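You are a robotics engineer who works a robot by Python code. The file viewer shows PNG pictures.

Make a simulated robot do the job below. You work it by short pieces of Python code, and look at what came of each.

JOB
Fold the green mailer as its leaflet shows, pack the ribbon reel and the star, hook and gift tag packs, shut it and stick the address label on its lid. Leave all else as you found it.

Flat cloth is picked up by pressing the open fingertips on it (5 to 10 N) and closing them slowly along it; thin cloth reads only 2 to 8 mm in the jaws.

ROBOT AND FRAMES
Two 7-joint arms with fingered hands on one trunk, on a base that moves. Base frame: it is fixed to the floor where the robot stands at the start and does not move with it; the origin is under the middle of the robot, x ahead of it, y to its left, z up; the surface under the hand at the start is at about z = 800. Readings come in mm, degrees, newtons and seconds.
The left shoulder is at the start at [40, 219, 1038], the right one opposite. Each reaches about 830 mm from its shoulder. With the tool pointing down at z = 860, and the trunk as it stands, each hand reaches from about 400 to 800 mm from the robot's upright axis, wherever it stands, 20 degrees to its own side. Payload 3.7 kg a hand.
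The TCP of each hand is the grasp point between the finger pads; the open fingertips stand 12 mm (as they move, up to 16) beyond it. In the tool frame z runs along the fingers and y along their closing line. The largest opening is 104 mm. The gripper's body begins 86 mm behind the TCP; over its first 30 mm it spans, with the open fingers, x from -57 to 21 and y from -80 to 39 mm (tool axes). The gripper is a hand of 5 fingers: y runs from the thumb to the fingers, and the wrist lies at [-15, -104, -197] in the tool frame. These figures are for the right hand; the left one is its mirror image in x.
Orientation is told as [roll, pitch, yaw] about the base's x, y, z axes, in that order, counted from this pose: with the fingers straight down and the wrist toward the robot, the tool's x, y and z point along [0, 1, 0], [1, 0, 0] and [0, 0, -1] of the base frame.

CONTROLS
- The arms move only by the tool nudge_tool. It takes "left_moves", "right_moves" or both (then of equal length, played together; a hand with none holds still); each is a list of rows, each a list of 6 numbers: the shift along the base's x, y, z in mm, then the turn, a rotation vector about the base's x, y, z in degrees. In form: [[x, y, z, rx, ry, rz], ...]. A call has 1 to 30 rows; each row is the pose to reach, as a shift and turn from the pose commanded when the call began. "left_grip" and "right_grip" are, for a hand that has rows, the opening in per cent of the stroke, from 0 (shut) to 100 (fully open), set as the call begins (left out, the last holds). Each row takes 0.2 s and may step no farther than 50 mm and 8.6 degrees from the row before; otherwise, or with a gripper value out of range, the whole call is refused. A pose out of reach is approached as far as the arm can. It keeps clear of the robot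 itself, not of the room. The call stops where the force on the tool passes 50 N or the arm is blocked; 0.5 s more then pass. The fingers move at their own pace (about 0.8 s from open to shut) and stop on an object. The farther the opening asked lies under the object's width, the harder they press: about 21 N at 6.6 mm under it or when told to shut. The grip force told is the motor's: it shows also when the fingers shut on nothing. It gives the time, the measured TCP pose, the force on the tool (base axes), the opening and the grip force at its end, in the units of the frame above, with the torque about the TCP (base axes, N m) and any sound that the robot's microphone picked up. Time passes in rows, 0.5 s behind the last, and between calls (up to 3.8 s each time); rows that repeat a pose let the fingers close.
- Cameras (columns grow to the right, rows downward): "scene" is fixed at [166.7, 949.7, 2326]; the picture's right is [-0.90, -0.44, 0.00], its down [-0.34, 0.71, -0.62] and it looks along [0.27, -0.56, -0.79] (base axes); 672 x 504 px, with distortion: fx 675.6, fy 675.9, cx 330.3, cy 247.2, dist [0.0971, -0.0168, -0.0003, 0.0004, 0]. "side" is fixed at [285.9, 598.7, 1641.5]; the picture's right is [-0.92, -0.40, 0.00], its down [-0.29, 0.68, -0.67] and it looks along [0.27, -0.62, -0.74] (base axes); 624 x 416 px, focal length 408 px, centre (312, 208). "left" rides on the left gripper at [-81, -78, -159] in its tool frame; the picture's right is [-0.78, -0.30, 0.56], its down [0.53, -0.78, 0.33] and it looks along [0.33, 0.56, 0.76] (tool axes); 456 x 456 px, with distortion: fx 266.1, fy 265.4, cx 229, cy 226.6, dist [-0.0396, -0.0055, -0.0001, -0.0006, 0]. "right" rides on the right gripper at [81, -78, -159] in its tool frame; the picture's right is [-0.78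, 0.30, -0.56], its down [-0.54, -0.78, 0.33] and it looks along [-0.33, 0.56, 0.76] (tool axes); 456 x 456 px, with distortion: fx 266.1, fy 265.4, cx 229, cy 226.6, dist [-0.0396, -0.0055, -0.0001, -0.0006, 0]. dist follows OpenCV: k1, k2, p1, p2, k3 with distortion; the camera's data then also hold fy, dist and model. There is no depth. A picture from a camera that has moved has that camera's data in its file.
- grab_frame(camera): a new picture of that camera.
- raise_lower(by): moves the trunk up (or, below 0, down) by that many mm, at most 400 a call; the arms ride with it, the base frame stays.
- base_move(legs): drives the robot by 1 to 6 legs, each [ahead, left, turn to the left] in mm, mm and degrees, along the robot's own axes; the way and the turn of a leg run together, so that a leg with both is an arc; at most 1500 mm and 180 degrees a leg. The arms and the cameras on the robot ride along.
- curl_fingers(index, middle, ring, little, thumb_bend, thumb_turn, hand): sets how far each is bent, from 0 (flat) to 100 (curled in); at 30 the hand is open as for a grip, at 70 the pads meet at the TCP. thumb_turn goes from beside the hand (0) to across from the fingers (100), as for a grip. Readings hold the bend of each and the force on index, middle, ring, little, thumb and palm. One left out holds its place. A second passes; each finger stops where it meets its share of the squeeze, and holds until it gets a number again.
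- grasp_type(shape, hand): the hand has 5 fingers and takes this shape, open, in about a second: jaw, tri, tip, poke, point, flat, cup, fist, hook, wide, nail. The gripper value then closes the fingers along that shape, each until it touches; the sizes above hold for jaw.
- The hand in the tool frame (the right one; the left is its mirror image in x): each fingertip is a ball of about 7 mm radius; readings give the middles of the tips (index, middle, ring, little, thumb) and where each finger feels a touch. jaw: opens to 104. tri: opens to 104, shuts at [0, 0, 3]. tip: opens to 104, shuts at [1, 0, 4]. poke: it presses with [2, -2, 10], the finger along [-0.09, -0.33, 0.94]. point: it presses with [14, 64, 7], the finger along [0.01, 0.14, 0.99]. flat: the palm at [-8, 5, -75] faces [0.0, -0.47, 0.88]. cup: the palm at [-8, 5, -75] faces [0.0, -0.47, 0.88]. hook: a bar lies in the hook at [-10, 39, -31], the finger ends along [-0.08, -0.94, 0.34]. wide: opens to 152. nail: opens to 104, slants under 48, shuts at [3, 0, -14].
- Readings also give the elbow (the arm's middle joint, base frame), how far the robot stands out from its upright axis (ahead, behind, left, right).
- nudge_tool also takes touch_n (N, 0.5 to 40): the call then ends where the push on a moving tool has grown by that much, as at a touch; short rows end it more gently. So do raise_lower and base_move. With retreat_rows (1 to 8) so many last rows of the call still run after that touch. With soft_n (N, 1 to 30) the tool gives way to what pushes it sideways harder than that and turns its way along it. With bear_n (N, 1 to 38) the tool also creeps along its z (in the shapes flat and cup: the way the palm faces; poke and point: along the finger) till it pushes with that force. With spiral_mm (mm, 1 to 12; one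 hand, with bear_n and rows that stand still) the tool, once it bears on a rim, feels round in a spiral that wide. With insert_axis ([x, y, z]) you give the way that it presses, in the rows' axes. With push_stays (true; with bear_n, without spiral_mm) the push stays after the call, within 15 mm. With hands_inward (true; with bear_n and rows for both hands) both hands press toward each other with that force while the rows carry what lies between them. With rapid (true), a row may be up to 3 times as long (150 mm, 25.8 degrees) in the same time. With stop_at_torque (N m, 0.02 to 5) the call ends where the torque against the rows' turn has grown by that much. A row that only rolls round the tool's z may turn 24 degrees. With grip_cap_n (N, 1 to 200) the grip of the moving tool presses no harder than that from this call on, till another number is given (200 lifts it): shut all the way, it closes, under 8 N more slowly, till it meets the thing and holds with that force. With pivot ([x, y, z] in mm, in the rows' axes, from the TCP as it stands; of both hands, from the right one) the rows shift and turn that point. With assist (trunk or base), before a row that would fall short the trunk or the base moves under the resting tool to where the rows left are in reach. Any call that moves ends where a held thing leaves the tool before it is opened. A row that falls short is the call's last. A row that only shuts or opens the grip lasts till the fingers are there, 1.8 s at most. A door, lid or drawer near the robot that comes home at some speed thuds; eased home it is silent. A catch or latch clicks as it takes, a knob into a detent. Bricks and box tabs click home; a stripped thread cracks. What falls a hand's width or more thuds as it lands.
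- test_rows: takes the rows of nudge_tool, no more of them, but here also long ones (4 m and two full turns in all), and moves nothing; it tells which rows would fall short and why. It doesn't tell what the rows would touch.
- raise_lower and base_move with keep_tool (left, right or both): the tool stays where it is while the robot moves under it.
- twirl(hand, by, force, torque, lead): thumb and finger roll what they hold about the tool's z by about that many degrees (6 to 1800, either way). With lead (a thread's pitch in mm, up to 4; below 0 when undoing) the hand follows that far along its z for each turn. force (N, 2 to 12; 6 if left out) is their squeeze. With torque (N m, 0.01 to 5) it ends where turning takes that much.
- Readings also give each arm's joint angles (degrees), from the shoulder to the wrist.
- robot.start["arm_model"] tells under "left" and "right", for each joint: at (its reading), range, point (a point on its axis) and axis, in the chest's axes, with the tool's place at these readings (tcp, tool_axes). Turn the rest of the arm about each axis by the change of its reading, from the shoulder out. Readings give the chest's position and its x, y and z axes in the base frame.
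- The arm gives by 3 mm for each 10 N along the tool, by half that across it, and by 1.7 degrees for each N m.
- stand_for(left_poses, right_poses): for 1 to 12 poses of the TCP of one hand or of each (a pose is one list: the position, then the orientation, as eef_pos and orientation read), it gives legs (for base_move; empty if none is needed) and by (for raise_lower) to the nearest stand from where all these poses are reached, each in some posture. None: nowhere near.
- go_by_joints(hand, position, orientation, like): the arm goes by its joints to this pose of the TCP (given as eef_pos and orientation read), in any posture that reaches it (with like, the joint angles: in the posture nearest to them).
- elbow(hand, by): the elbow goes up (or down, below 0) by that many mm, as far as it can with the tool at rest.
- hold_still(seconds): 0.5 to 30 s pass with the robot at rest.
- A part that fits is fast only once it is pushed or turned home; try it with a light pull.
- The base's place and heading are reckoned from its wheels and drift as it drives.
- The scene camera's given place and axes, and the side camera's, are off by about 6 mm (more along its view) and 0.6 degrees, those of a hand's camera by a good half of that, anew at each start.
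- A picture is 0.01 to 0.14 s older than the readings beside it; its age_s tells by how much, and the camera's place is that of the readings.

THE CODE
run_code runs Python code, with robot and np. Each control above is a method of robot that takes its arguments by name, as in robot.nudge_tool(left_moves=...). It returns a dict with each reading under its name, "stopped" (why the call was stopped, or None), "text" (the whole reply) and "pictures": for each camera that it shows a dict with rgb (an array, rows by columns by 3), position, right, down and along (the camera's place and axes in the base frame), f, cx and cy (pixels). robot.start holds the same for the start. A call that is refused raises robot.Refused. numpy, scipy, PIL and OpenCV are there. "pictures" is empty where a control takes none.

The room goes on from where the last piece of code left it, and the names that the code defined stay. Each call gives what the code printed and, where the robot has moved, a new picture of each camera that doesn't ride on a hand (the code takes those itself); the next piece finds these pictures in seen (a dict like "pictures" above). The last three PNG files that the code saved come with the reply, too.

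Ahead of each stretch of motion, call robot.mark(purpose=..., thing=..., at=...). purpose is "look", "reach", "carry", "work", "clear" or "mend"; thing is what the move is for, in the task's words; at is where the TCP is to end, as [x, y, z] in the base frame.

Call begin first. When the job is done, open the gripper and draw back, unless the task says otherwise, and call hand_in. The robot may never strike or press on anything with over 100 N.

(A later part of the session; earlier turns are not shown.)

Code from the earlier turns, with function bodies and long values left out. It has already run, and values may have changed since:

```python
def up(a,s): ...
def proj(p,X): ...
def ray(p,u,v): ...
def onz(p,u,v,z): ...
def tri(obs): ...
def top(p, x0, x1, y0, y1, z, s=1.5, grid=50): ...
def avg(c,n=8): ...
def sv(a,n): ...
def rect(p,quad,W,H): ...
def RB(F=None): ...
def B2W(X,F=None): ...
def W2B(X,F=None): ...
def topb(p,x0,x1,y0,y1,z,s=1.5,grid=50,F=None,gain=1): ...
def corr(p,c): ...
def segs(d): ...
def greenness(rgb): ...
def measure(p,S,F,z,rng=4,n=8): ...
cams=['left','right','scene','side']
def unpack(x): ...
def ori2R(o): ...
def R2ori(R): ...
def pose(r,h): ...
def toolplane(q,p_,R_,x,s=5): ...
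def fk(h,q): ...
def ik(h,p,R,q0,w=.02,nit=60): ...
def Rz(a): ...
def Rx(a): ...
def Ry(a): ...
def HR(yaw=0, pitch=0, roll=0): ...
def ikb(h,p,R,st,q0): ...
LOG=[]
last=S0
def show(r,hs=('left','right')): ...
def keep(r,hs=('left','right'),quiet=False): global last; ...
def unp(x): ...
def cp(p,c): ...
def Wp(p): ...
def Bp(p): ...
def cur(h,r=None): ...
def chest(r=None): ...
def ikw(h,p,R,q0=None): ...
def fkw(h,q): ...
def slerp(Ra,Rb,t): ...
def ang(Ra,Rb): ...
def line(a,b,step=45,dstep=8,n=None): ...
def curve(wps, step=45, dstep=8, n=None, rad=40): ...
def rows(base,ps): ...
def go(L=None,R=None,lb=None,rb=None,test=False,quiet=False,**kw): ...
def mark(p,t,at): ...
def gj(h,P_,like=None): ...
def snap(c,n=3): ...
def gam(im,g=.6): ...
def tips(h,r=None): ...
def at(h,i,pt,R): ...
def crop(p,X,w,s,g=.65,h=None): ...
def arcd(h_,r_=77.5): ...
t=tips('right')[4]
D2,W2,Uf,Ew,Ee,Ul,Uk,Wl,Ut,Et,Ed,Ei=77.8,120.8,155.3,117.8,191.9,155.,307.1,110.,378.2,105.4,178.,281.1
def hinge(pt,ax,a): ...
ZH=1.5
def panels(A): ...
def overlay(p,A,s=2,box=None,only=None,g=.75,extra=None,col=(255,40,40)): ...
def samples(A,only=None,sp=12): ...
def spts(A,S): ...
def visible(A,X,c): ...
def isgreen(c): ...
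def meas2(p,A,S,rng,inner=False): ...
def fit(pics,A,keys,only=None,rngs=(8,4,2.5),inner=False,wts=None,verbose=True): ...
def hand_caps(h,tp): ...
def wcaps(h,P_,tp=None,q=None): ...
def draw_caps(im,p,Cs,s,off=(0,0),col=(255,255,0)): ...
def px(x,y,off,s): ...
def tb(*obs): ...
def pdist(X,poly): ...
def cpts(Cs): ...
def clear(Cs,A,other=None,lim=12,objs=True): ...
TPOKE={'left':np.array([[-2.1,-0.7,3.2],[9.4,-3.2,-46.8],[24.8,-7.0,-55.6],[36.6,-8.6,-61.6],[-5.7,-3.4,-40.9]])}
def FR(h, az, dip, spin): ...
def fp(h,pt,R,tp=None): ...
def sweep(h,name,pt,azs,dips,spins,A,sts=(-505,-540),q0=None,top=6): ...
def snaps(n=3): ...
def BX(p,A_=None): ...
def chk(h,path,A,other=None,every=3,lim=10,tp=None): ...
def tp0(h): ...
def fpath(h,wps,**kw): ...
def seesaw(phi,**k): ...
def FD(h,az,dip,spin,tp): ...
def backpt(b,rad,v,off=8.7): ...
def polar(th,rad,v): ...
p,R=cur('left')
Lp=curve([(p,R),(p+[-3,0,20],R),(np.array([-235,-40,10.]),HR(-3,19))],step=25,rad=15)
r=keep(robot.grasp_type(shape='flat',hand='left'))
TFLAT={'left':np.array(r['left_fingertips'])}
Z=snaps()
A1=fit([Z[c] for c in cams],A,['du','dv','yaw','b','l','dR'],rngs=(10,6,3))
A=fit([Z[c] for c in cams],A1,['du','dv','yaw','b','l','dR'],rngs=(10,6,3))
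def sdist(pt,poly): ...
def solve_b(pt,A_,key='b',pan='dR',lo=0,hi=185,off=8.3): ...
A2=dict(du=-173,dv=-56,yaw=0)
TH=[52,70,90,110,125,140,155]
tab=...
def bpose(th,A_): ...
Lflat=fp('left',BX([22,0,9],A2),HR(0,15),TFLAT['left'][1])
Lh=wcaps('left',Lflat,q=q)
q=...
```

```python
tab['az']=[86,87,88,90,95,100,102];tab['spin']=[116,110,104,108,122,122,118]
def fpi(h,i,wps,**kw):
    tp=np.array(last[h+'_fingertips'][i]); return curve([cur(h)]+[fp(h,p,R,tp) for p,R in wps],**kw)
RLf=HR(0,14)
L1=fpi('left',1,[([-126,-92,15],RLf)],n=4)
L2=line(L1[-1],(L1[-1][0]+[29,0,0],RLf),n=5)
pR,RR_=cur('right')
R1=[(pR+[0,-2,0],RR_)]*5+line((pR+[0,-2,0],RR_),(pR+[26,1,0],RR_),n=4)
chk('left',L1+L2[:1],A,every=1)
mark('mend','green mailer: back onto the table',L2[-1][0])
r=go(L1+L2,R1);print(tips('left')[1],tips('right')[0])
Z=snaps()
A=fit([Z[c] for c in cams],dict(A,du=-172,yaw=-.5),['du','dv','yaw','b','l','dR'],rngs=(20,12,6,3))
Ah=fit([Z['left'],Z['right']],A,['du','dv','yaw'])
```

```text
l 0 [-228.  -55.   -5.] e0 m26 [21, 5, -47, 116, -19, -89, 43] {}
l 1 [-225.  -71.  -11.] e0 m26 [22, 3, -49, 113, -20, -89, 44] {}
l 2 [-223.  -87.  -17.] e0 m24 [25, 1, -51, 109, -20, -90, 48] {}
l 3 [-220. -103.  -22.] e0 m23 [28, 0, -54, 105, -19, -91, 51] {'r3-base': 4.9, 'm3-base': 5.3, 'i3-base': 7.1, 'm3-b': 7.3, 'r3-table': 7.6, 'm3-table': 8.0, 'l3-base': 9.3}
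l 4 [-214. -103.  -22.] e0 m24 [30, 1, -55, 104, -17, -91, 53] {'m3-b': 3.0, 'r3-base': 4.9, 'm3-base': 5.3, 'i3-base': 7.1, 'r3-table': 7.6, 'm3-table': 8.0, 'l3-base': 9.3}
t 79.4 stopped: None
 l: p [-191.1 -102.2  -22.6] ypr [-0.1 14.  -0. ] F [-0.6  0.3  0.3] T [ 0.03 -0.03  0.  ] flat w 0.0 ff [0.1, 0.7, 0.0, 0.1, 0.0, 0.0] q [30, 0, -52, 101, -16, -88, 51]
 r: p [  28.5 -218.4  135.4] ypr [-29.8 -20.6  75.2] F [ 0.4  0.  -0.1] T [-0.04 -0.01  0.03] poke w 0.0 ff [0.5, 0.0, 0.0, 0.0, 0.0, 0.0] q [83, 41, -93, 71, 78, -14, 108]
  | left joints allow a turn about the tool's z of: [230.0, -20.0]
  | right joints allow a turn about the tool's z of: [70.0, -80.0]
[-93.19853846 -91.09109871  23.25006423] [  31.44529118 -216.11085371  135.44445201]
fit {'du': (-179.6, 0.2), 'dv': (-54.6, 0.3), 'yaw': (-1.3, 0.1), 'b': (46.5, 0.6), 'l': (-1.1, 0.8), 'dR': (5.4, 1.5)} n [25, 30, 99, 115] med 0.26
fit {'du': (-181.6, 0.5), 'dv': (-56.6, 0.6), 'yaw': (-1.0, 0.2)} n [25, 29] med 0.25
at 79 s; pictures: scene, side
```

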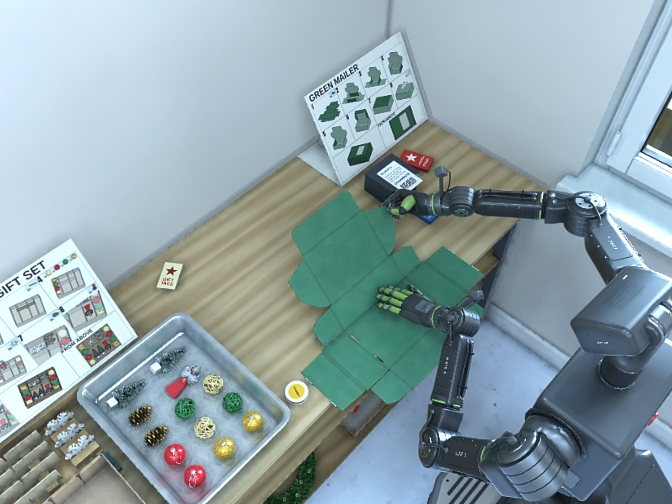

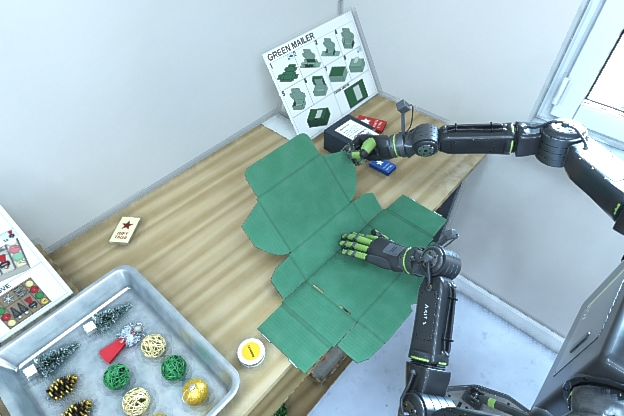

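```python
A=dict(A,du=-181.,dv=-56.,yaw=-1.1)
RLf=HR(0,9)
tpm=TFLAT['left'][1]
Lp=curve([cur('left'),fp('left',[-140,-65,24],RLf,tpm),fp('left',[-150,-60,13],RLf,tpm)],step=22,rad=10)
mark('work','green mailer: hold the base down',Lp[-1][0])
r=go(Lp,quiet=True);print(tips('left')[:,2],r['left_finger forces'])
p,R=cur('left')
r=go([(p+[0,0,-z_],R) for z_ in(4,8,12,16,20,24)],touch_n=9)
print(tips('left').round(1),r['left_fingertips'],r['left_bend'])
print(clear(wcaps('left',cur('left'),q=r['left_joint angles']),A,lim=20))
```

```text
[18.13078398 21.46088995 23.4128446  32.89538053 40.06594739] [0.0, 0.0, 0.0, 0.1, 0.0, 0.0]
t 82.6 stopped: stopped in row 6 (left hand): the force on the tool changed by as much as was asked; the commanded pose now lies on the row's line, as far along as the tool got
 l: p [-246.7  -71.3  -32. ] ypr [ 0.  10.4 -0. ] F [0.7 0.2 3.5] T [ 0.02 -0.33 -0.02] flat w 96.2 ff [0.0, 2.3, 1.1, 0.1, 0.0, 0.0] q [24, 5, -52, 113, -15, -94, 50]
 r: p [  28.5 -218.   135.1] ypr [-29.8 -20.5  75.2] F [ 1.4  0.  -0.1] T [-0.03 -0.02  0.  ] poke w 0.0 ff [0.4, 0.1, 0.0, 0.0, 0.0, 0.1] q [83, 41, -93, 71, 78, -14, 108]
  | left joints allow a turn about the tool's z of: [250.0, -30.0]
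  | stopped in row 6 (left hand): the force on the tool changed by as much as was asked; the commanded pose now lies on the row's line, as far along as the tool got
[[-154.9  -83.    11.5]
 [-144.7  -60.     7.5]
 [-155.1  -38.3    8.2]
 [-178.9  -16.5   18.2]
 [-199.8 -112.4   25. ]] [[-11.7, 98.1, -26.2], [11.3, 107.4, -20.4], [33.0, 97.4, -23.0], [54.8, 75.8, -37.1], [-41.1, 56.4, -47.6]] [0.0, 0.0, 0.0, 0.0, 70.0, 0.0]
{'m3-base': -2.2, 'r3-base': -1.5, 'm3-table': 0.5, 'r3-table': 1.2, 'i3-base': 1.8, 'i3-table': 4.5, 'm2-base': 5.2}
at 83 s; pictures: scene, side
```

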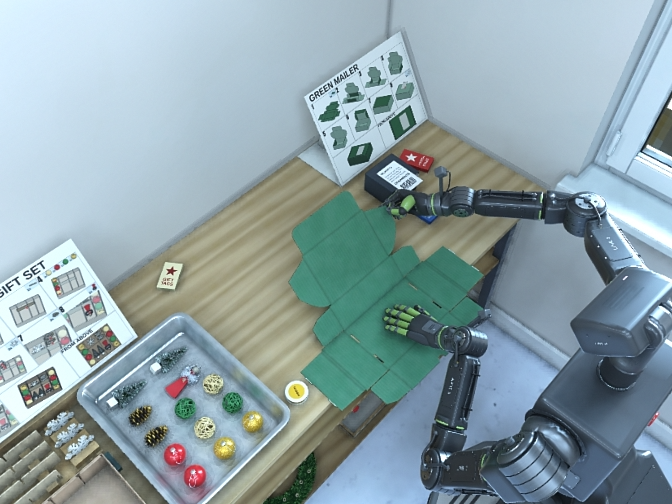

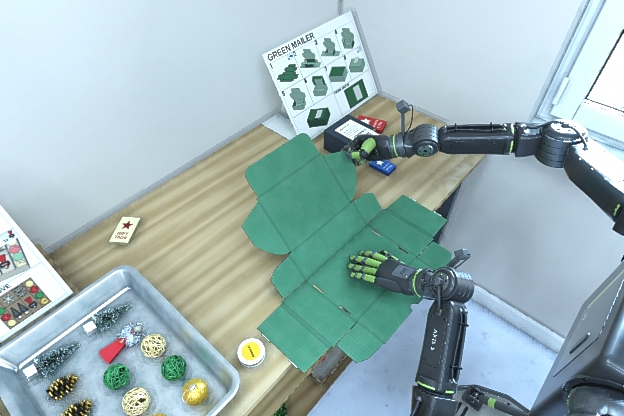

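```python
TFLAT['left']=np.array(last['left_fingertips']);TFLAT['right']=TFLAT['left']*[-1,1,1]
p,R=cur('left')
r=go([(p,R)]*5,bear_n=13,push_stays=True)
print(tips('left').round(1));Lh=wcaps('left',cur('left'),q=r['left_joint angles'])
Z=snaps()
A=fit([Z[c] for c in cams],A,['du','dv','yaw','b','l','dR'],rngs=(6,3))
Ah=fit([Z['left'],Z['right']],A,['du','dv','yaw'])
A2=dict(du=Ah['du'],dv=Ah['dv'],yaw=Ah['yaw']);q=last['right_joint angles']
for th in range(60,161,10):
    P_,pt=bpose(th,A2);f=np.interp(th,[50,100,160],[.3,1,1.2]);Ai=dict(A2,l=12*f,dR=17*f);b=solve_b(pt,Ai);Ai['b']=b
    q,e,m,pts=ikw('right',*P_,q)
    print(th,b,round(e),round(m),q.round().astype(int).tolist(),clear(wcaps('right',P_,q=q),Ai,Lh,lim=3),{k:v for k,v in clear(Lh,Ai,lim=0).items() if 'base' not in k and 'table' not in k})
Rp=[bpose(th,A2)[0] for th in np.arange(54,157,6)]
print(max(ang(a[1],b[1]) for a,b in zip([cur('right')]+Rp,Rp)),go(R=Rp,test=True)[:300])
```

```text
t 84.1 stopped: None
 l: p [-248.3  -71.   -37.1] ypr [ 0.  11.1 -0.1] F [ 1.8  0.3 10.2] T [ 0.12 -0.91  0.03] flat w 0.0 ff [1.6, 6.3, 1.4, 0.0, 0.0, 0.0] q [23, 5, -53, 113, -16, -93, 51]
 r: p [  28.3 -218.1  135.1] ypr [-29.8 -20.5  75.2] F [ 0.   0.2 -0.2] T [ 0.01  0.   -0.02] poke w 0.0 ff [0.2, 0.0, 0.0, 0.0, 0.1, 0.0] q [83, 41, -93, 71, 78, -14, 108]
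  | left joints allow a turn about the tool's z of: [250.0, -30.0]
[[-157.   -82.6    7.5]
 [-145.5  -59.7    7.8]
 [-155.3  -37.2    7.5]
 [-181.   -16.1   13.8]
 [-202.1 -112.    20.5]]
fit {'du': (-179.1, 0.2), 'dv': (-54.6, 0.3), 'yaw': (-1.4, 0.1), 'b': (46.2, 0.6), 'l': (-0.4, 0.9), 'dR': (6.5, 1.7)} n [13, 31, 99, 121] med 0.26
fit {'du': (-181.4, 0.8), 'dv': (-56.1, 1.9), 'yaw': (-1.1, 0.2)} n [13, 29] med 0.28
60 57.5 0 56 [53, 42, -47, 88, 55, -35, 105] {'m2-dR': 0.1, 'i3-dR': 1.0, 'm3-dR': 1.1} {}
70 66.0 0 49 [41, 38, -29, 95, 51, -42, 96] {'m2-dR': -0.3, 'm3-dR': 0.7, 'i3-dR': 1.1} {}
80 74.5 0 41 [33, 34, -18, 103, 49, -47, 91] {'m2-dR': 0.4, 'i3-dR': 1.3, 'm3-dR': 1.4} {}
90 83.0 0 35 [27, 31, -11, 109, 49, -48, 87] {'m2-dR': 1.3, 'i3-dR': 1.5, 't3-dR': 1.7, 'm3-dR': 2.3, 't2-dR': 2.5} {}
100 91.5 0 28 [22, 31, -8, 116, 48, -54, 88] {'t3-dR': -1.9, 't2-dR': -1.7, 'i3-dR': 1.4, 'm2-dR': 2.0, 'm3-dR': 3.0} {}
110 101.0 0 22 [18, 32, -5, 122, 48, -58, 90] {'t2-dR': -4.9, 't3-dR': -4.7, 'i3-dR': 0.7, 'm2-dR': 1.9, 'm3-dR': 2.9} {}
120 110.5 0 17 [22, 41, -11, 127, 50, -67, 100] {'t2-dR': -2.9, 't3-dR': -1.1, 'i3-dR': -0.5, 'm2-dR': 2.4} {}
130 120.5 0 13 [27, 49, -19, 131, 50, -70, 105] {'i3-dR': -0.7, 't2-dR': 2.1} {}
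140 131.0 0 9 [28, 53, -26, 135, 46, -71, 104] {'i3-dR': 0.1} {}
150 141.0 0 6 [24, 53, -29, 138, 38, -71, 100] {'i3-dR': -0.7} {'wrist-t': -33.4, 'fore-t': -18.1, 'cuff-t': -15.6}
160 151.0 0 5 [17, 51, -28, 139, 31, -69, 96] {'i3-dR': -0.8} {'cuff-t': -37.2, 'cuff-l': -34.0, 'wrist-t': -16.2, 'fore-t': -15.6, 'palm-l': -7.0, 'cam-t': -3.0, 'l1-l': -2.3}
6.7020158899724045 every row is in reach
right fingertips at the last pose, as now bent (base frame): [[284.0, -71.0, 873.0], [255.0, -103.0, 901.0], [240.0, -113.0, 896.0], [231.0, -122.0, 893.0], [265.0, -91.0, 907.0]]
at 84 s; pictures: scene, side
```

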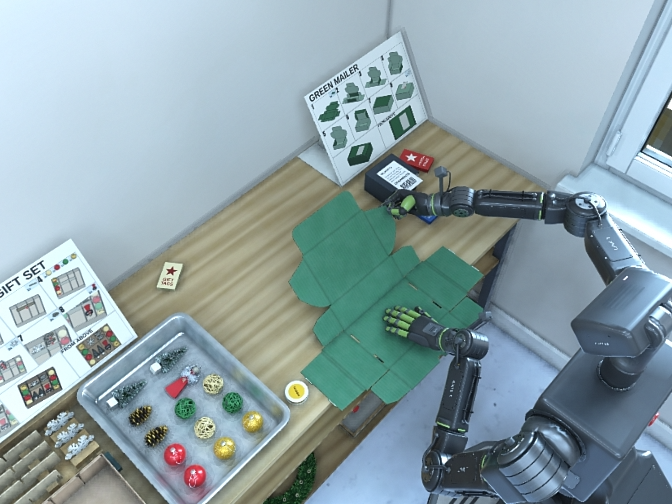

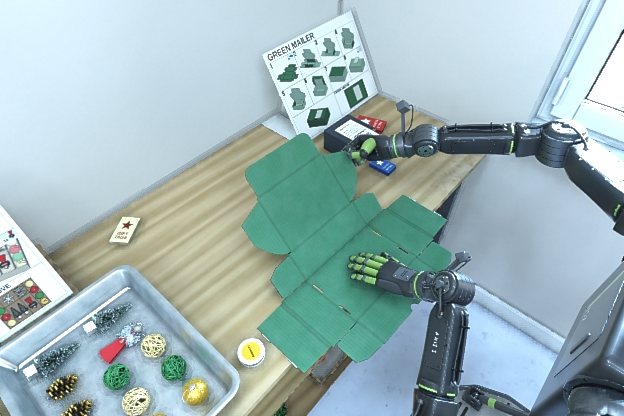

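```python
tab['v']=[-158,-157,-156,-156,-153,-145,-138]
mark('work','green mailer back wall',bpose(152,A2)[0][0])
r=go(R=[bpose(th,A2)[0] for th in np.arange(54,135,5.7)])
print(tips('right')[0],r['right_fingertips'][0])
Z=snaps()
def state(A_,pan='dR',key='b'): return dict(A_,**{key:solve_b(tips('right')[0],A_,key,pan)})
Ai=state(dict(A,l=13,dR=18));print(Ai['b'])
A1=fit([Z[c] for c in cams],Ai,['b','l'],rngs=(10,6,3))
sv(np.hstack([overlay(Z['side'],A1,2.3,(170,100,470,396))[:680],overlay(Z['right'],A1,1.5)[:680]]),'a.png')
```

```text
t 88.4 stopped: None
 l: p [-247.9  -71.3  -34.5] ypr [-0.1 12.   0. ] F [ 2.9  0.8 12.4] T [ 0.14 -1.14 -0.02] flat w 96.0 ff [0.5, 11.6, 0.4, 0.1, 0.0, 0.0] q [23, 6, -53, 113, -17, -93, 51]
 r: p [-230.4 -207.1  131.3] ypr [-26.8 -15.9  55.5] F [ 0.4 -0.4  0.7] T [-0.    0.01  0.01] poke w 0.0 ff [0.7, 0.1, 0.0, 0.0, 0.0, 0.0] q [70, 70, -76, 132, 48, -48, 127]
  | right joints allow a turn about the tool's z of: [140.0, -360.0]
[-228.47814572 -204.86937953  131.44313744] [1.9, 0.6, 2.2]
124.5
fit {'b': (113.6, 0.3), 'l': (27.2, 0.5)} n [3, 50, 174, 166] med 0.55
at 88 s; pictures: scene, side, a.png
```

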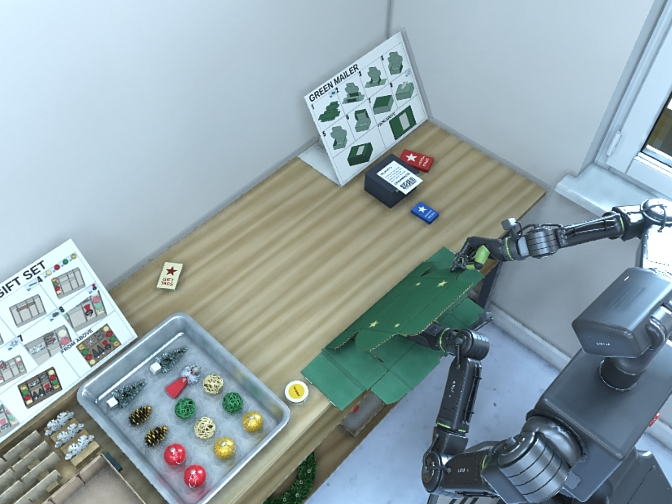

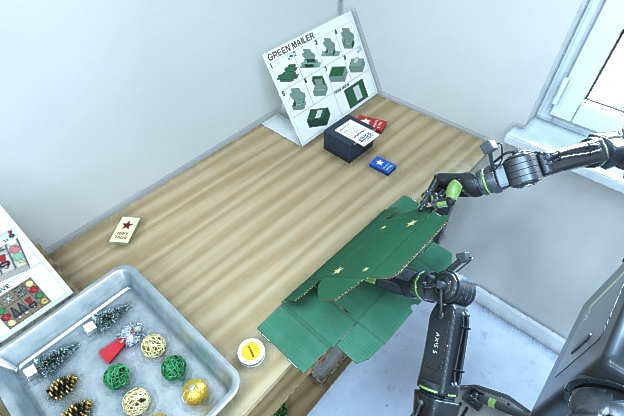

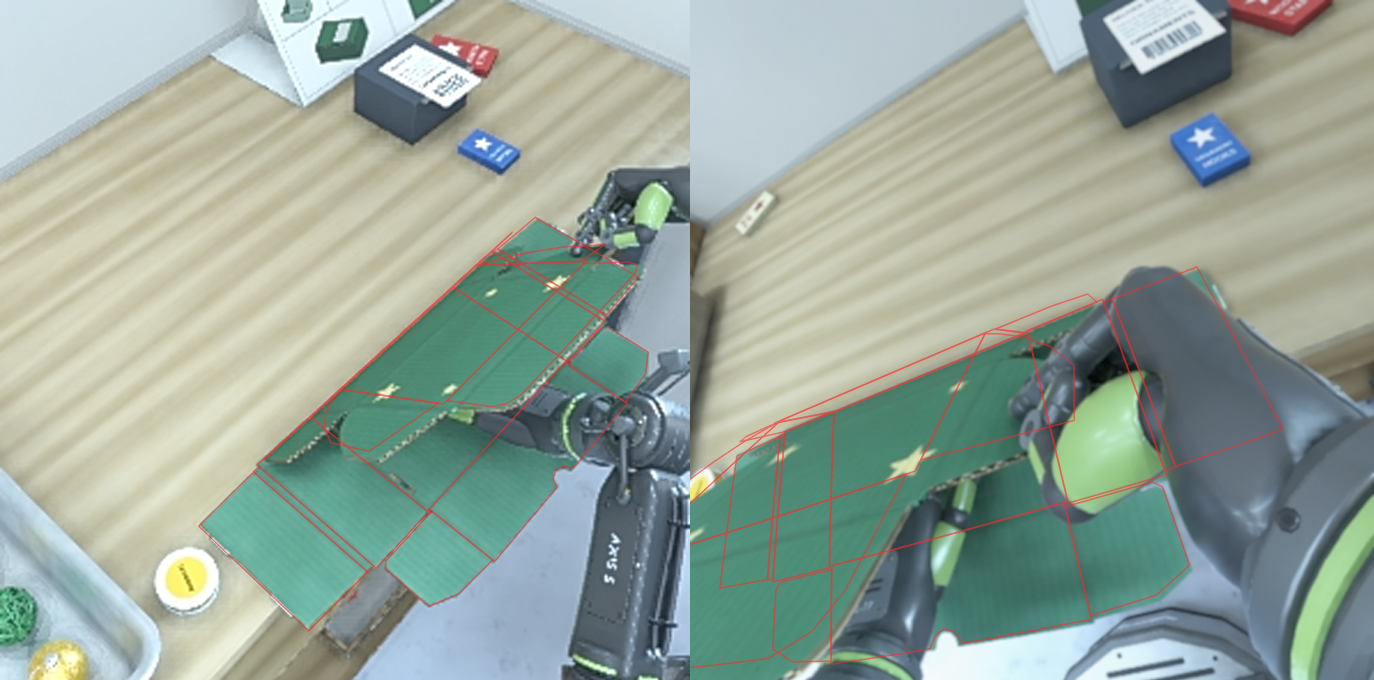

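```python
Ai=state(dict(A,l=4,dR=8));print(Ai['b'])
pn=['b','l','t','dL','dR','ebL','ebR']
A1=fit([Z[c] for c in ('side','right','scene')],Ai,['b','l'],rngs=(4,3),only=pn)
sv(np.hstack([overlay(Z['side'],Ai,3,(240,170,470,396),only=pn)[:678],overlay(Z['right'],Ai,1.5,only=pn)[:678]]),'a.png')
for l in LOG[-22:]: print(l['t'],l['right_finger forces'][:2],np.round(np.array(l['right_ft_force'])@RB(),1))
```

```text
132.0
fit {'b': (121.9, 0.2), 'l': (26.0, 0.8)} n [59, 111, 52] med 0.31
45.2 [2.2, 0.0] [-1.7  0.6  2.3]
47.1 [4.0, 0.0] [1.  0.1 3.6]
51.0 [0.0, 0.1] [ 0.1 -0.5  0.6]
52.7 [0.0, 0.1] [-0.3  0.1  0.4]
54.0 [0.0, 0.1] [ 0.5 -0.3 -0.7]
56.1 [0.5, 0.0] [ 0.1 -0.4 -0.6]
58.0 [2.1, 0.1] [-0.4 -0.3 -2.4]
60.4 [1.9, 0.0] [ 0.7 -1.  -1.1]
62.8 [1.5, 1.6] [ 0.4 -1.6  1.2]
64.3 [1.2, 4.3] [ 0.5 -4.4  1.2]
66.8 [1.0, 0.9] [ 0.4 -1.1 -0.1]
68.8 [1.0, 0.6] [ 0.3 -0.4 -0.9]
70.8 [0.3, 1.0] [ 0.1 -0.4 -0.6]
72.8 [0.5, 0.4] [ 0.5 -0.5 -0.4]
74.1 [0.3, 0.1] [ 0.5  0.1 -0.9]
75.3 [0.0, 0.0] [ 0.9  1.1 -0.1]
76.2 [0.0, 0.5] [ 0.4 -0.6  0.4]
79.4 [0.5, 0.0] [ 0.4  0.  -0.1]
80.7 [0.0, 0.0] [ 0.1 -0.6  0.1]
82.6 [0.4, 0.1] [ 1.4  0.  -0.1]
84.1 [0.2, 0.0] [ 0.   0.2 -0.2]
88.4 [0.7, 0.1] [ 0.4 -0.4  0.7]
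at 88 s; pictures: a.png
```

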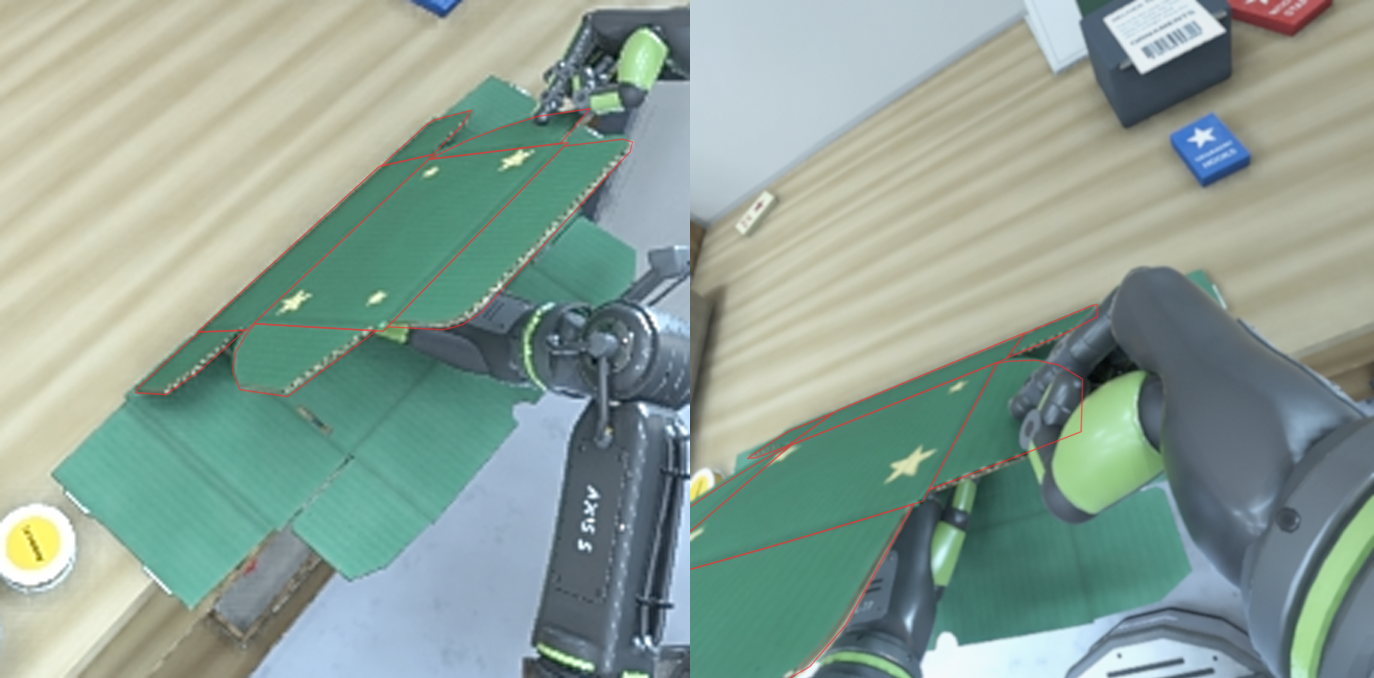

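```python
ths=[139,144,148,148,140,131,122,113,104,96,90]
tab2=dict(tab)
Rp=[bpose(th,A2)[0] for th in ths[:4]]
r=go(R=Rp);print(tips('right')[0],state(dict(A,l=4,dR=8))['b'])
Z=snaps()
Ai=state(dict(A,l=4,dR=8))
sv(np.hstack([overlay(Z['side'],Ai,3,(240,170,470,396),only=pn)[:678],overlay(Z['right'],Ai,1.5,only=pn)[:678]]),'a.png')
```

```text
t 89.6 stopped: None
 l: p [-247.8  -71.2  -34.4] ypr [-0.1 12.   0.1] F [ 2.7  0.4 12.3] T [ 0.16 -1.15 -0.02] flat w 0.0 ff [0.1, 11.3, 1.3, 0.0, 0.0, 0.0] q [24, 6, -53, 113, -17, -93, 51]
 r: p [-256.  -199.9   96.6] ypr [-24.7  -7.8  47.3] F [ 1.5 -2.3  3.4] T [-0.01 -0.06 -0.02] poke w 0.0 ff [4.0, 0.0, 0.0, 0.1, 0.0, 0.0] q [70, 69, -81, 137, 35, -54, 126]
  | right joints allow a turn about the tool's z of: [80.0, -360.0]
[-253.77046805 -196.99083815   95.63843034] 146.5
at 90 s; pictures: scene, side, a.png
```

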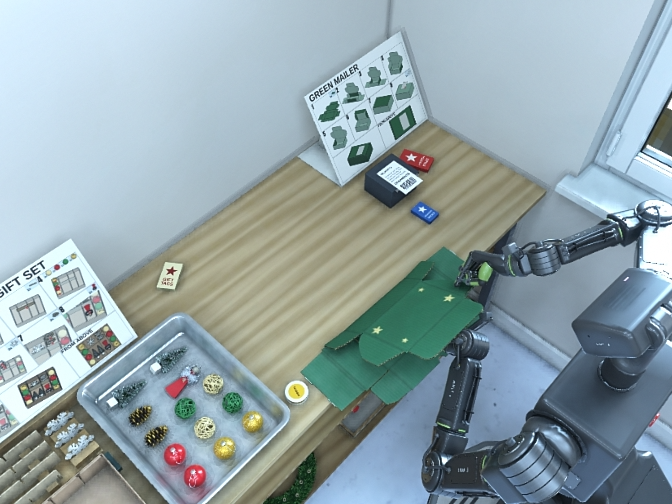

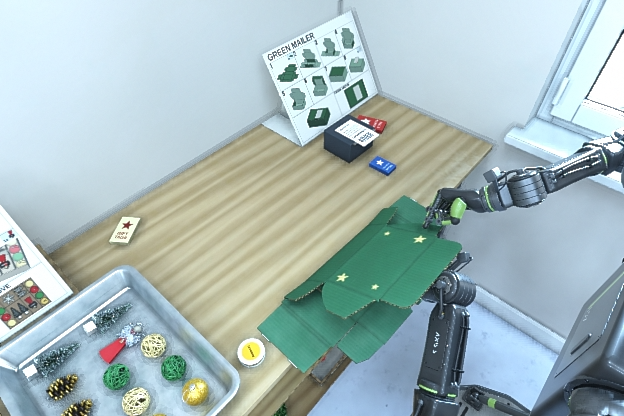

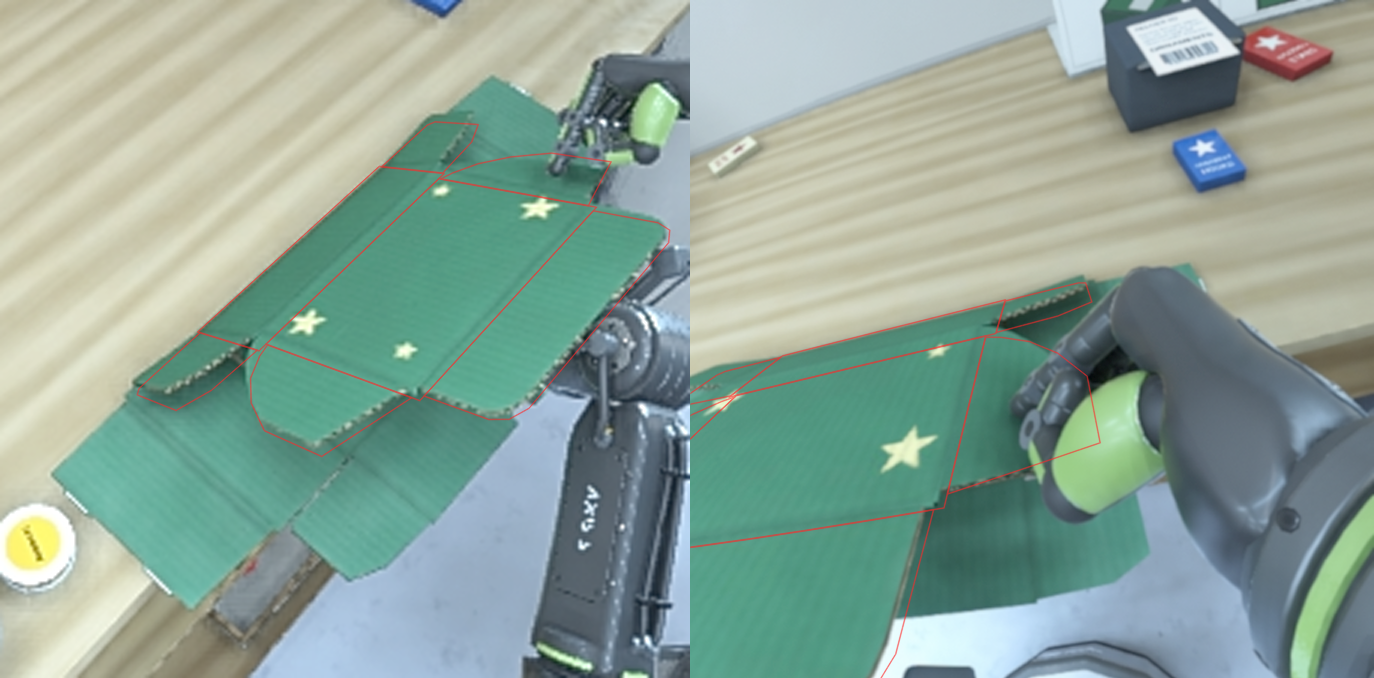

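```python
Zp=Z
Ai=dict(A,b=136,l=19,dR=25)
sv(np.hstack([overlay(Zp['side'],Ai,3,(240,170,470,396),only=pn)[:678],overlay(Zp['right'],Ai,1.5,only=pn)[:678]]),'b.png')
# keep the thumb behind the sheet on the way back
def bpose2(th):
    g=dict(az=np.interp(th,[90,148],[92,102]),dip=np.interp(th,[90,148],[18,40]),spin=np.interp(th,[90,120,148],[125,128,120]),v=np.interp(th,[90,120,148],[-161,-156,-141]))
    pt=BX([D2+178*np.cos(np.radians(th)),g['v'],ZH+178*np.sin(np.radians(th))],A2)
    return fp('right',pt,Rz(A2['yaw'])@FR('right',g['az'],g['dip'],g['spin']))
r=go(R=[bpose2(th) for th in (141,133,125,117,109,101,95)]);print(tips('right')[0])
Z=snaps()
Ai=state(dict(A,l=4,dR=8));print(Ai['b'])
A1=fit([Z[c] for c in cams],Ai,['b','l','dR'],rngs=(12,8,4,3),only=pn)
sv(np.hstack([overlay(Z['side'],A1,2.3,(170,100,470,396))[:680],overlay(Z['right'],A1,1.5)[:680]]),'a.png')
```

```text
t 92.2 stopped: None
 l: p [-248.   -72.2  -33.5] ypr [-0.1 12.1  0. ] F [ 2.   0.2 13.2] T [ 0.16 -1.23 -0.04] flat w 0.0 ff [0.0, 13.1, 0.0, 0.1, 0.0, 0.0] q [23, 6, -53, 113, -17, -92, 51]
 r: p [-126.1 -221.7  175.6] ypr [-30.6 -24.   62.4] F [ 0.  -0.4 -0.2] T [0.01 0.03 0.  ] poke w 0.0 ff [0.1, 0.1, 0.1, 0.0, 0.4, 0.0] q [76, 60, -72, 110, 65, -46, 119]
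  | right joints allow a turn about the tool's z of: [130.0, -360.0]
[-122.87104822 -218.82045938  176.26968989]
93.5
fit {'b': (100.6, 0.4), 'l': (-2.2, 0.6), 'dR': (15.6, 0.9)} n [8, 60, 79, 45] med 1.0
at 92 s; pictures: scene, side, b.png, a.png
```

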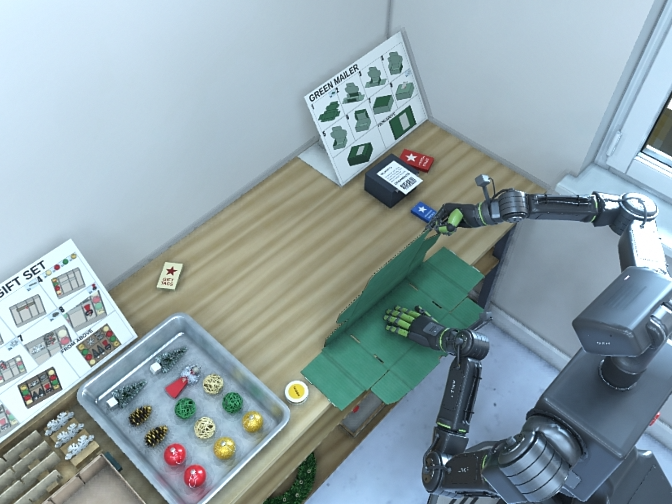

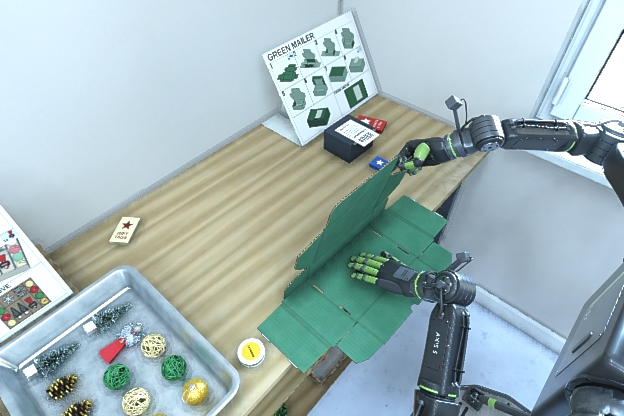

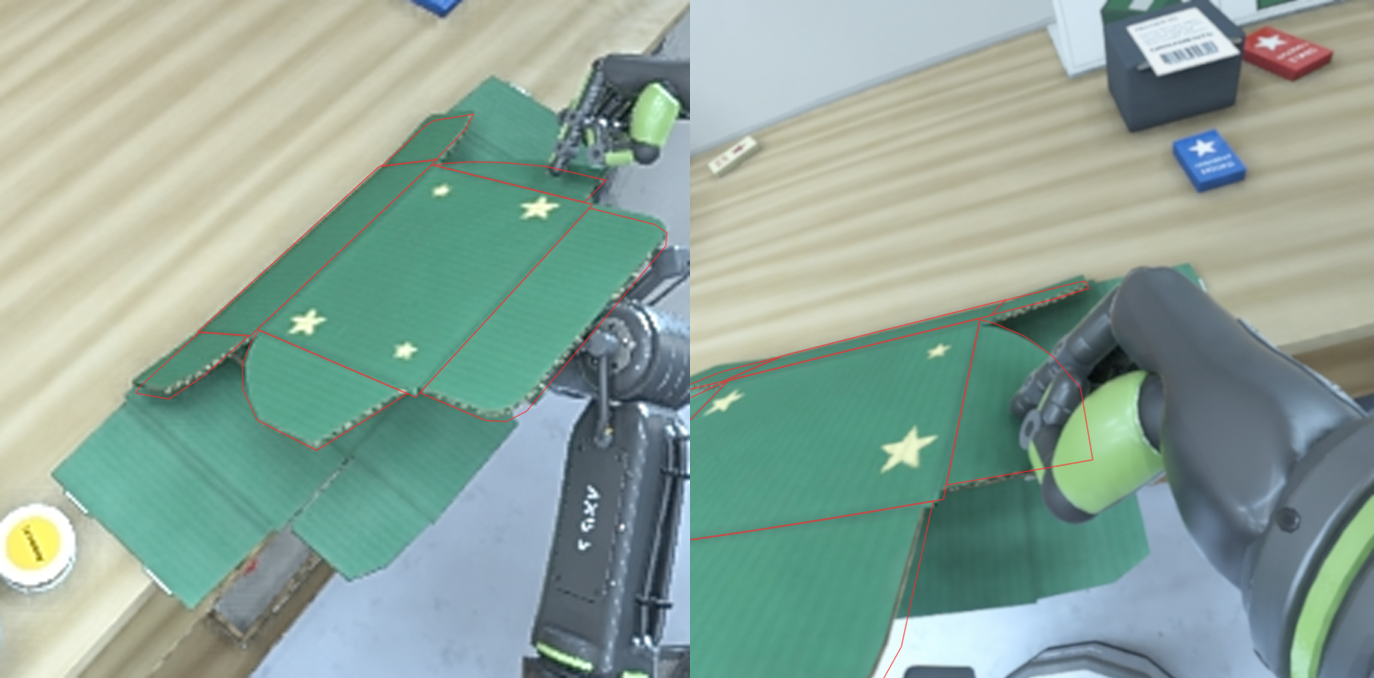

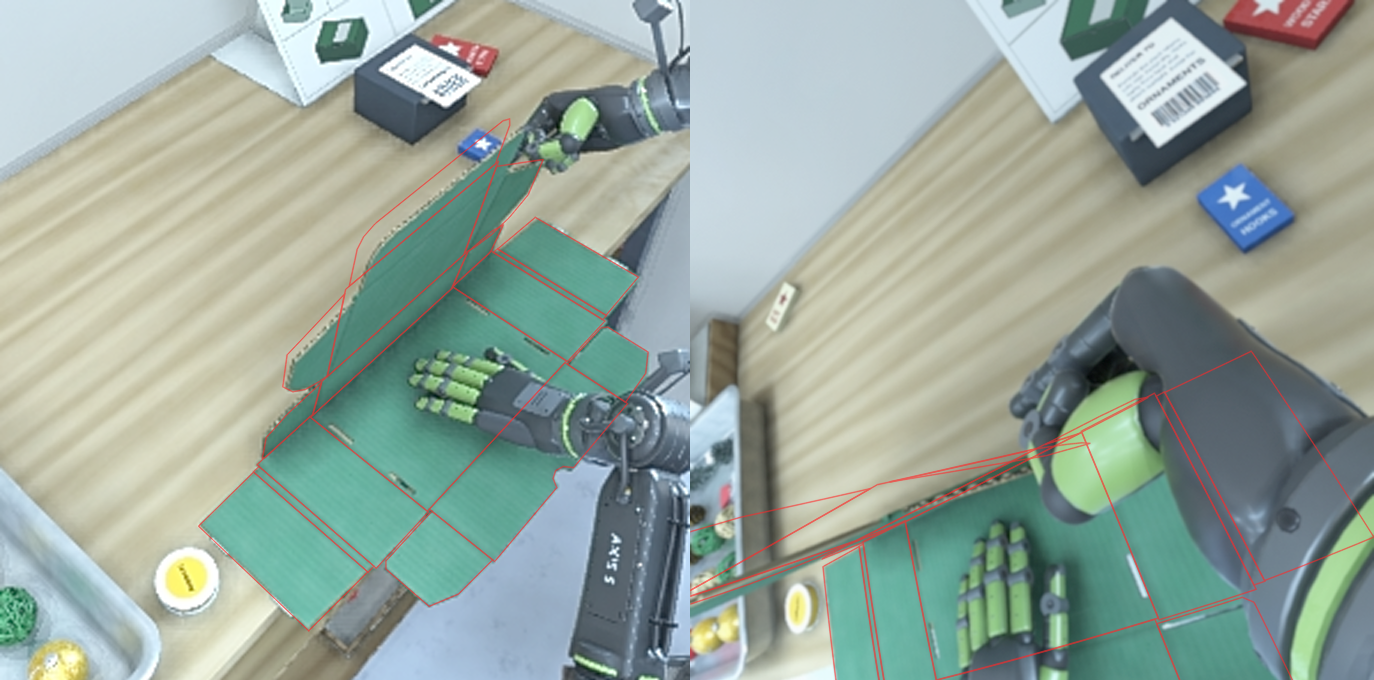

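```python
def bpose3(th):
    g=dict(az=np.interp(th,[60,95],[86,92]),dip=np.interp(th,[60,95],[12,19]),spin=np.interp(th,[60,95],[120,125]),v=np.interp(th,[60,95],[-159,-160]))
    pt=BX([D2+176*np.cos(np.radians(th)),g['v'],ZH+176*np.sin(np.radians(th))],A2)
    return fp('right',pt,Rz(A2['yaw'])@FR('right',g['az'],g['dip'],g['spin']))
r=go(R=[bpose3(th) for th in (89,83,77,73)]);print(tips('right')[0])
Z=snaps()
Ai=state(dict(A,l=3,dR=8));print(Ai['b'])
A1=fit([Z[c] for c in cams],dict(Ai,b=Ai['b']+2),['b','l','dR'],rngs=(12,8,4,3),only=pn)
sv(np.hstack([overlay(Z['side'],A1,2.3,(170,100,470,396))[:680],overlay(Z['right'],A1,1.5)[:680]]),'a.png')
```

```text
t 94.2 stopped: None
 l: p [-248.2  -72.   -33.4] ypr [ 0.  11.9 -0.1] F [ 1.7 -0.5 12.8] T [ 0.1  -1.09 -0.04] flat w 0.0 ff [0.1, 12.3, 0.0, 0.0, 0.1, 0.0] q [23, 6, -53, 113, -17, -93, 51]
 r: p [ -54.5 -220.9  168.7] ypr [-32.2 -23.7  69.3] F [-0.6 -0.2  0.4] T [-0.01 -0.03 -0.01] poke w 0.0 ff [0.0, 0.0, 0.0, 0.1, 0.5, 0.1] q [75, 53, -73, 96, 62, -38, 121]
  | right joints allow a turn about the tool's z of: [110.0, -140.0]
[ -51.1492462  -218.37203184  169.81888777]
70.5
fit {'b': (84.4, 0.6), 'l': (-11.3, 1.0), 'dR': (-21.4, 1.0)} n [3, 6, 55, 24] med 0.51
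at 94 s; pictures: scene, side, a.png
```

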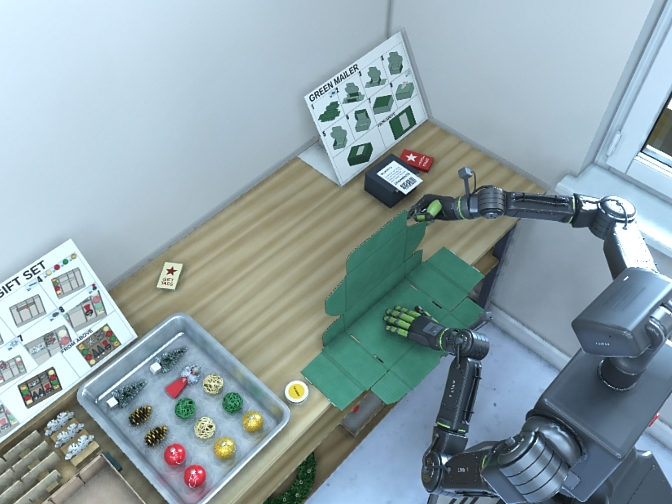

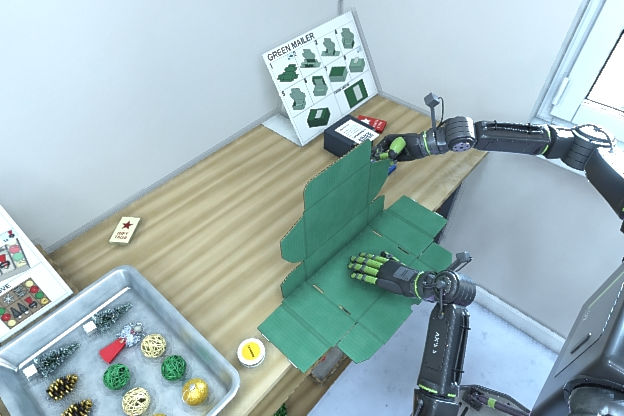

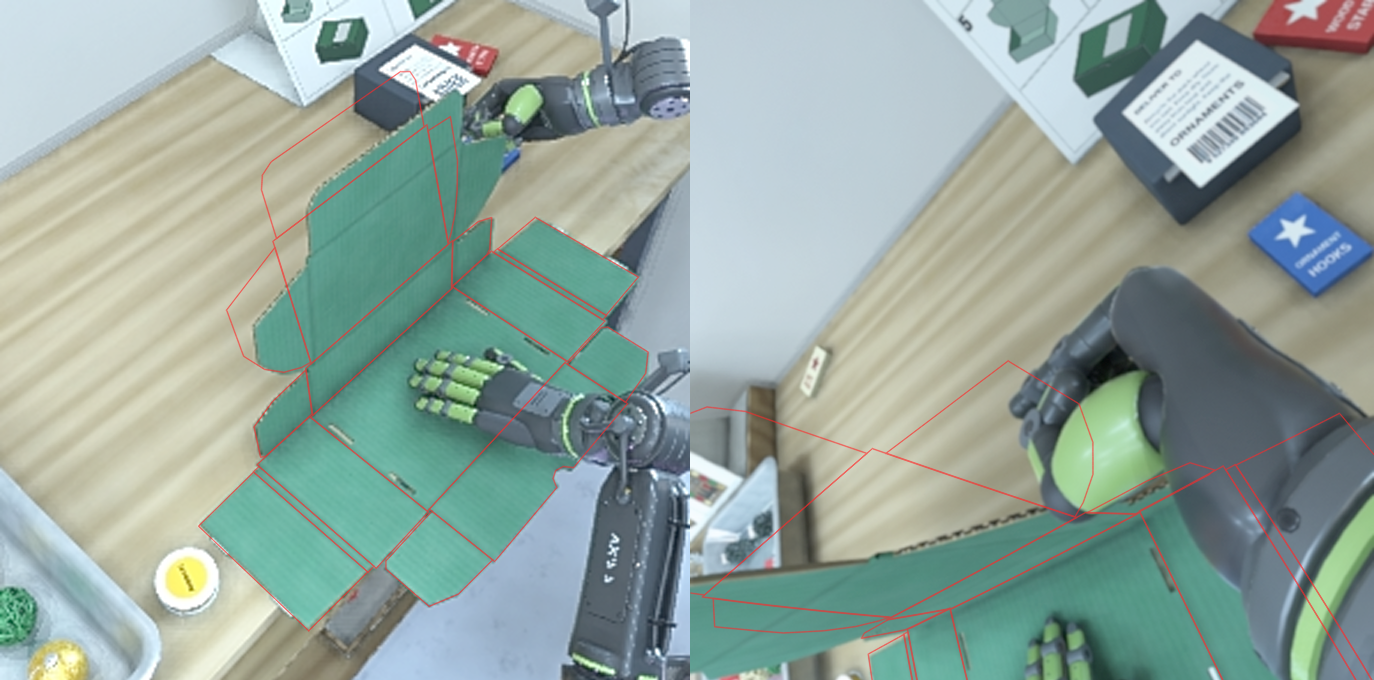

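```python
print(last['right_touch'],LOG[-2].get('right_touch'))
A1=fit([Z[c] for c in cams],dict(A,b=84,l=4,dR=6),['b','l','dR'],rngs=(8,4,3),only=pn)
p,R=cur('right');t=[x for x in last['right_touch'] if not isinstance(x,str) and x is not None]
print([ (R@np.array(x)+p).round() for x in t],panels(A1)['dR'].round())
sv(np.hstack([overlay(Z['side'],A1,2.3,(170,100,470,396))[:680],overlay(Z['right'],A1,1.5)[:680]]),'a.png')
```

```text
Traceback (most recent call last):
  File "code59", line 2, in <module>
    print(last['right_touch'],LOG[-2].get('right_touch'))
          ~~~~^^^^^^^^^^^^^^^
KeyError: 'right_touch'
at 94 s; pictures: none, as the robot has not moved
```

```python
print([l.get('right_touch') for l in LOG[-3:]])
A1=fit([Z[c] for c in cams],dict(A,b=84,l=4,dR=6),['b','l','dR'],rngs=(8,4,3),only=pn)
print(clear(wcaps('right',cur('right')),A1),panels(A1)['dR'].round())
sv(np.hstack([overlay(Z['side'],A1,2.3,(170,100,470,396))[:680],overlay(Z['right'],A1,1.5)[:680]]),'a.png')
```

```text
[[[-3.9, 4.0, 9.6], None, None, None, None], [None, None, None, None, [-6.6, -25.6, -27.6]], None]
fit {'b': (84.4, 0.4), 'l': (4.4, 0.6), 'dR': (12.3, 0.8)} n [3, 15, 61, 53] med 0.53
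{'t2-dR': 9.1, 't1-dR': 11.2} [[ -96. -167.   80.]
 [ -99. -178.   83.]
 [-104. -199.   94.]
 [-108. -217.  115.]
 [-111. -233.  145.]
 [-110. -233.  201.]
 [ -93. -167.  223.]]
at 94 s; pictures: a.png
```

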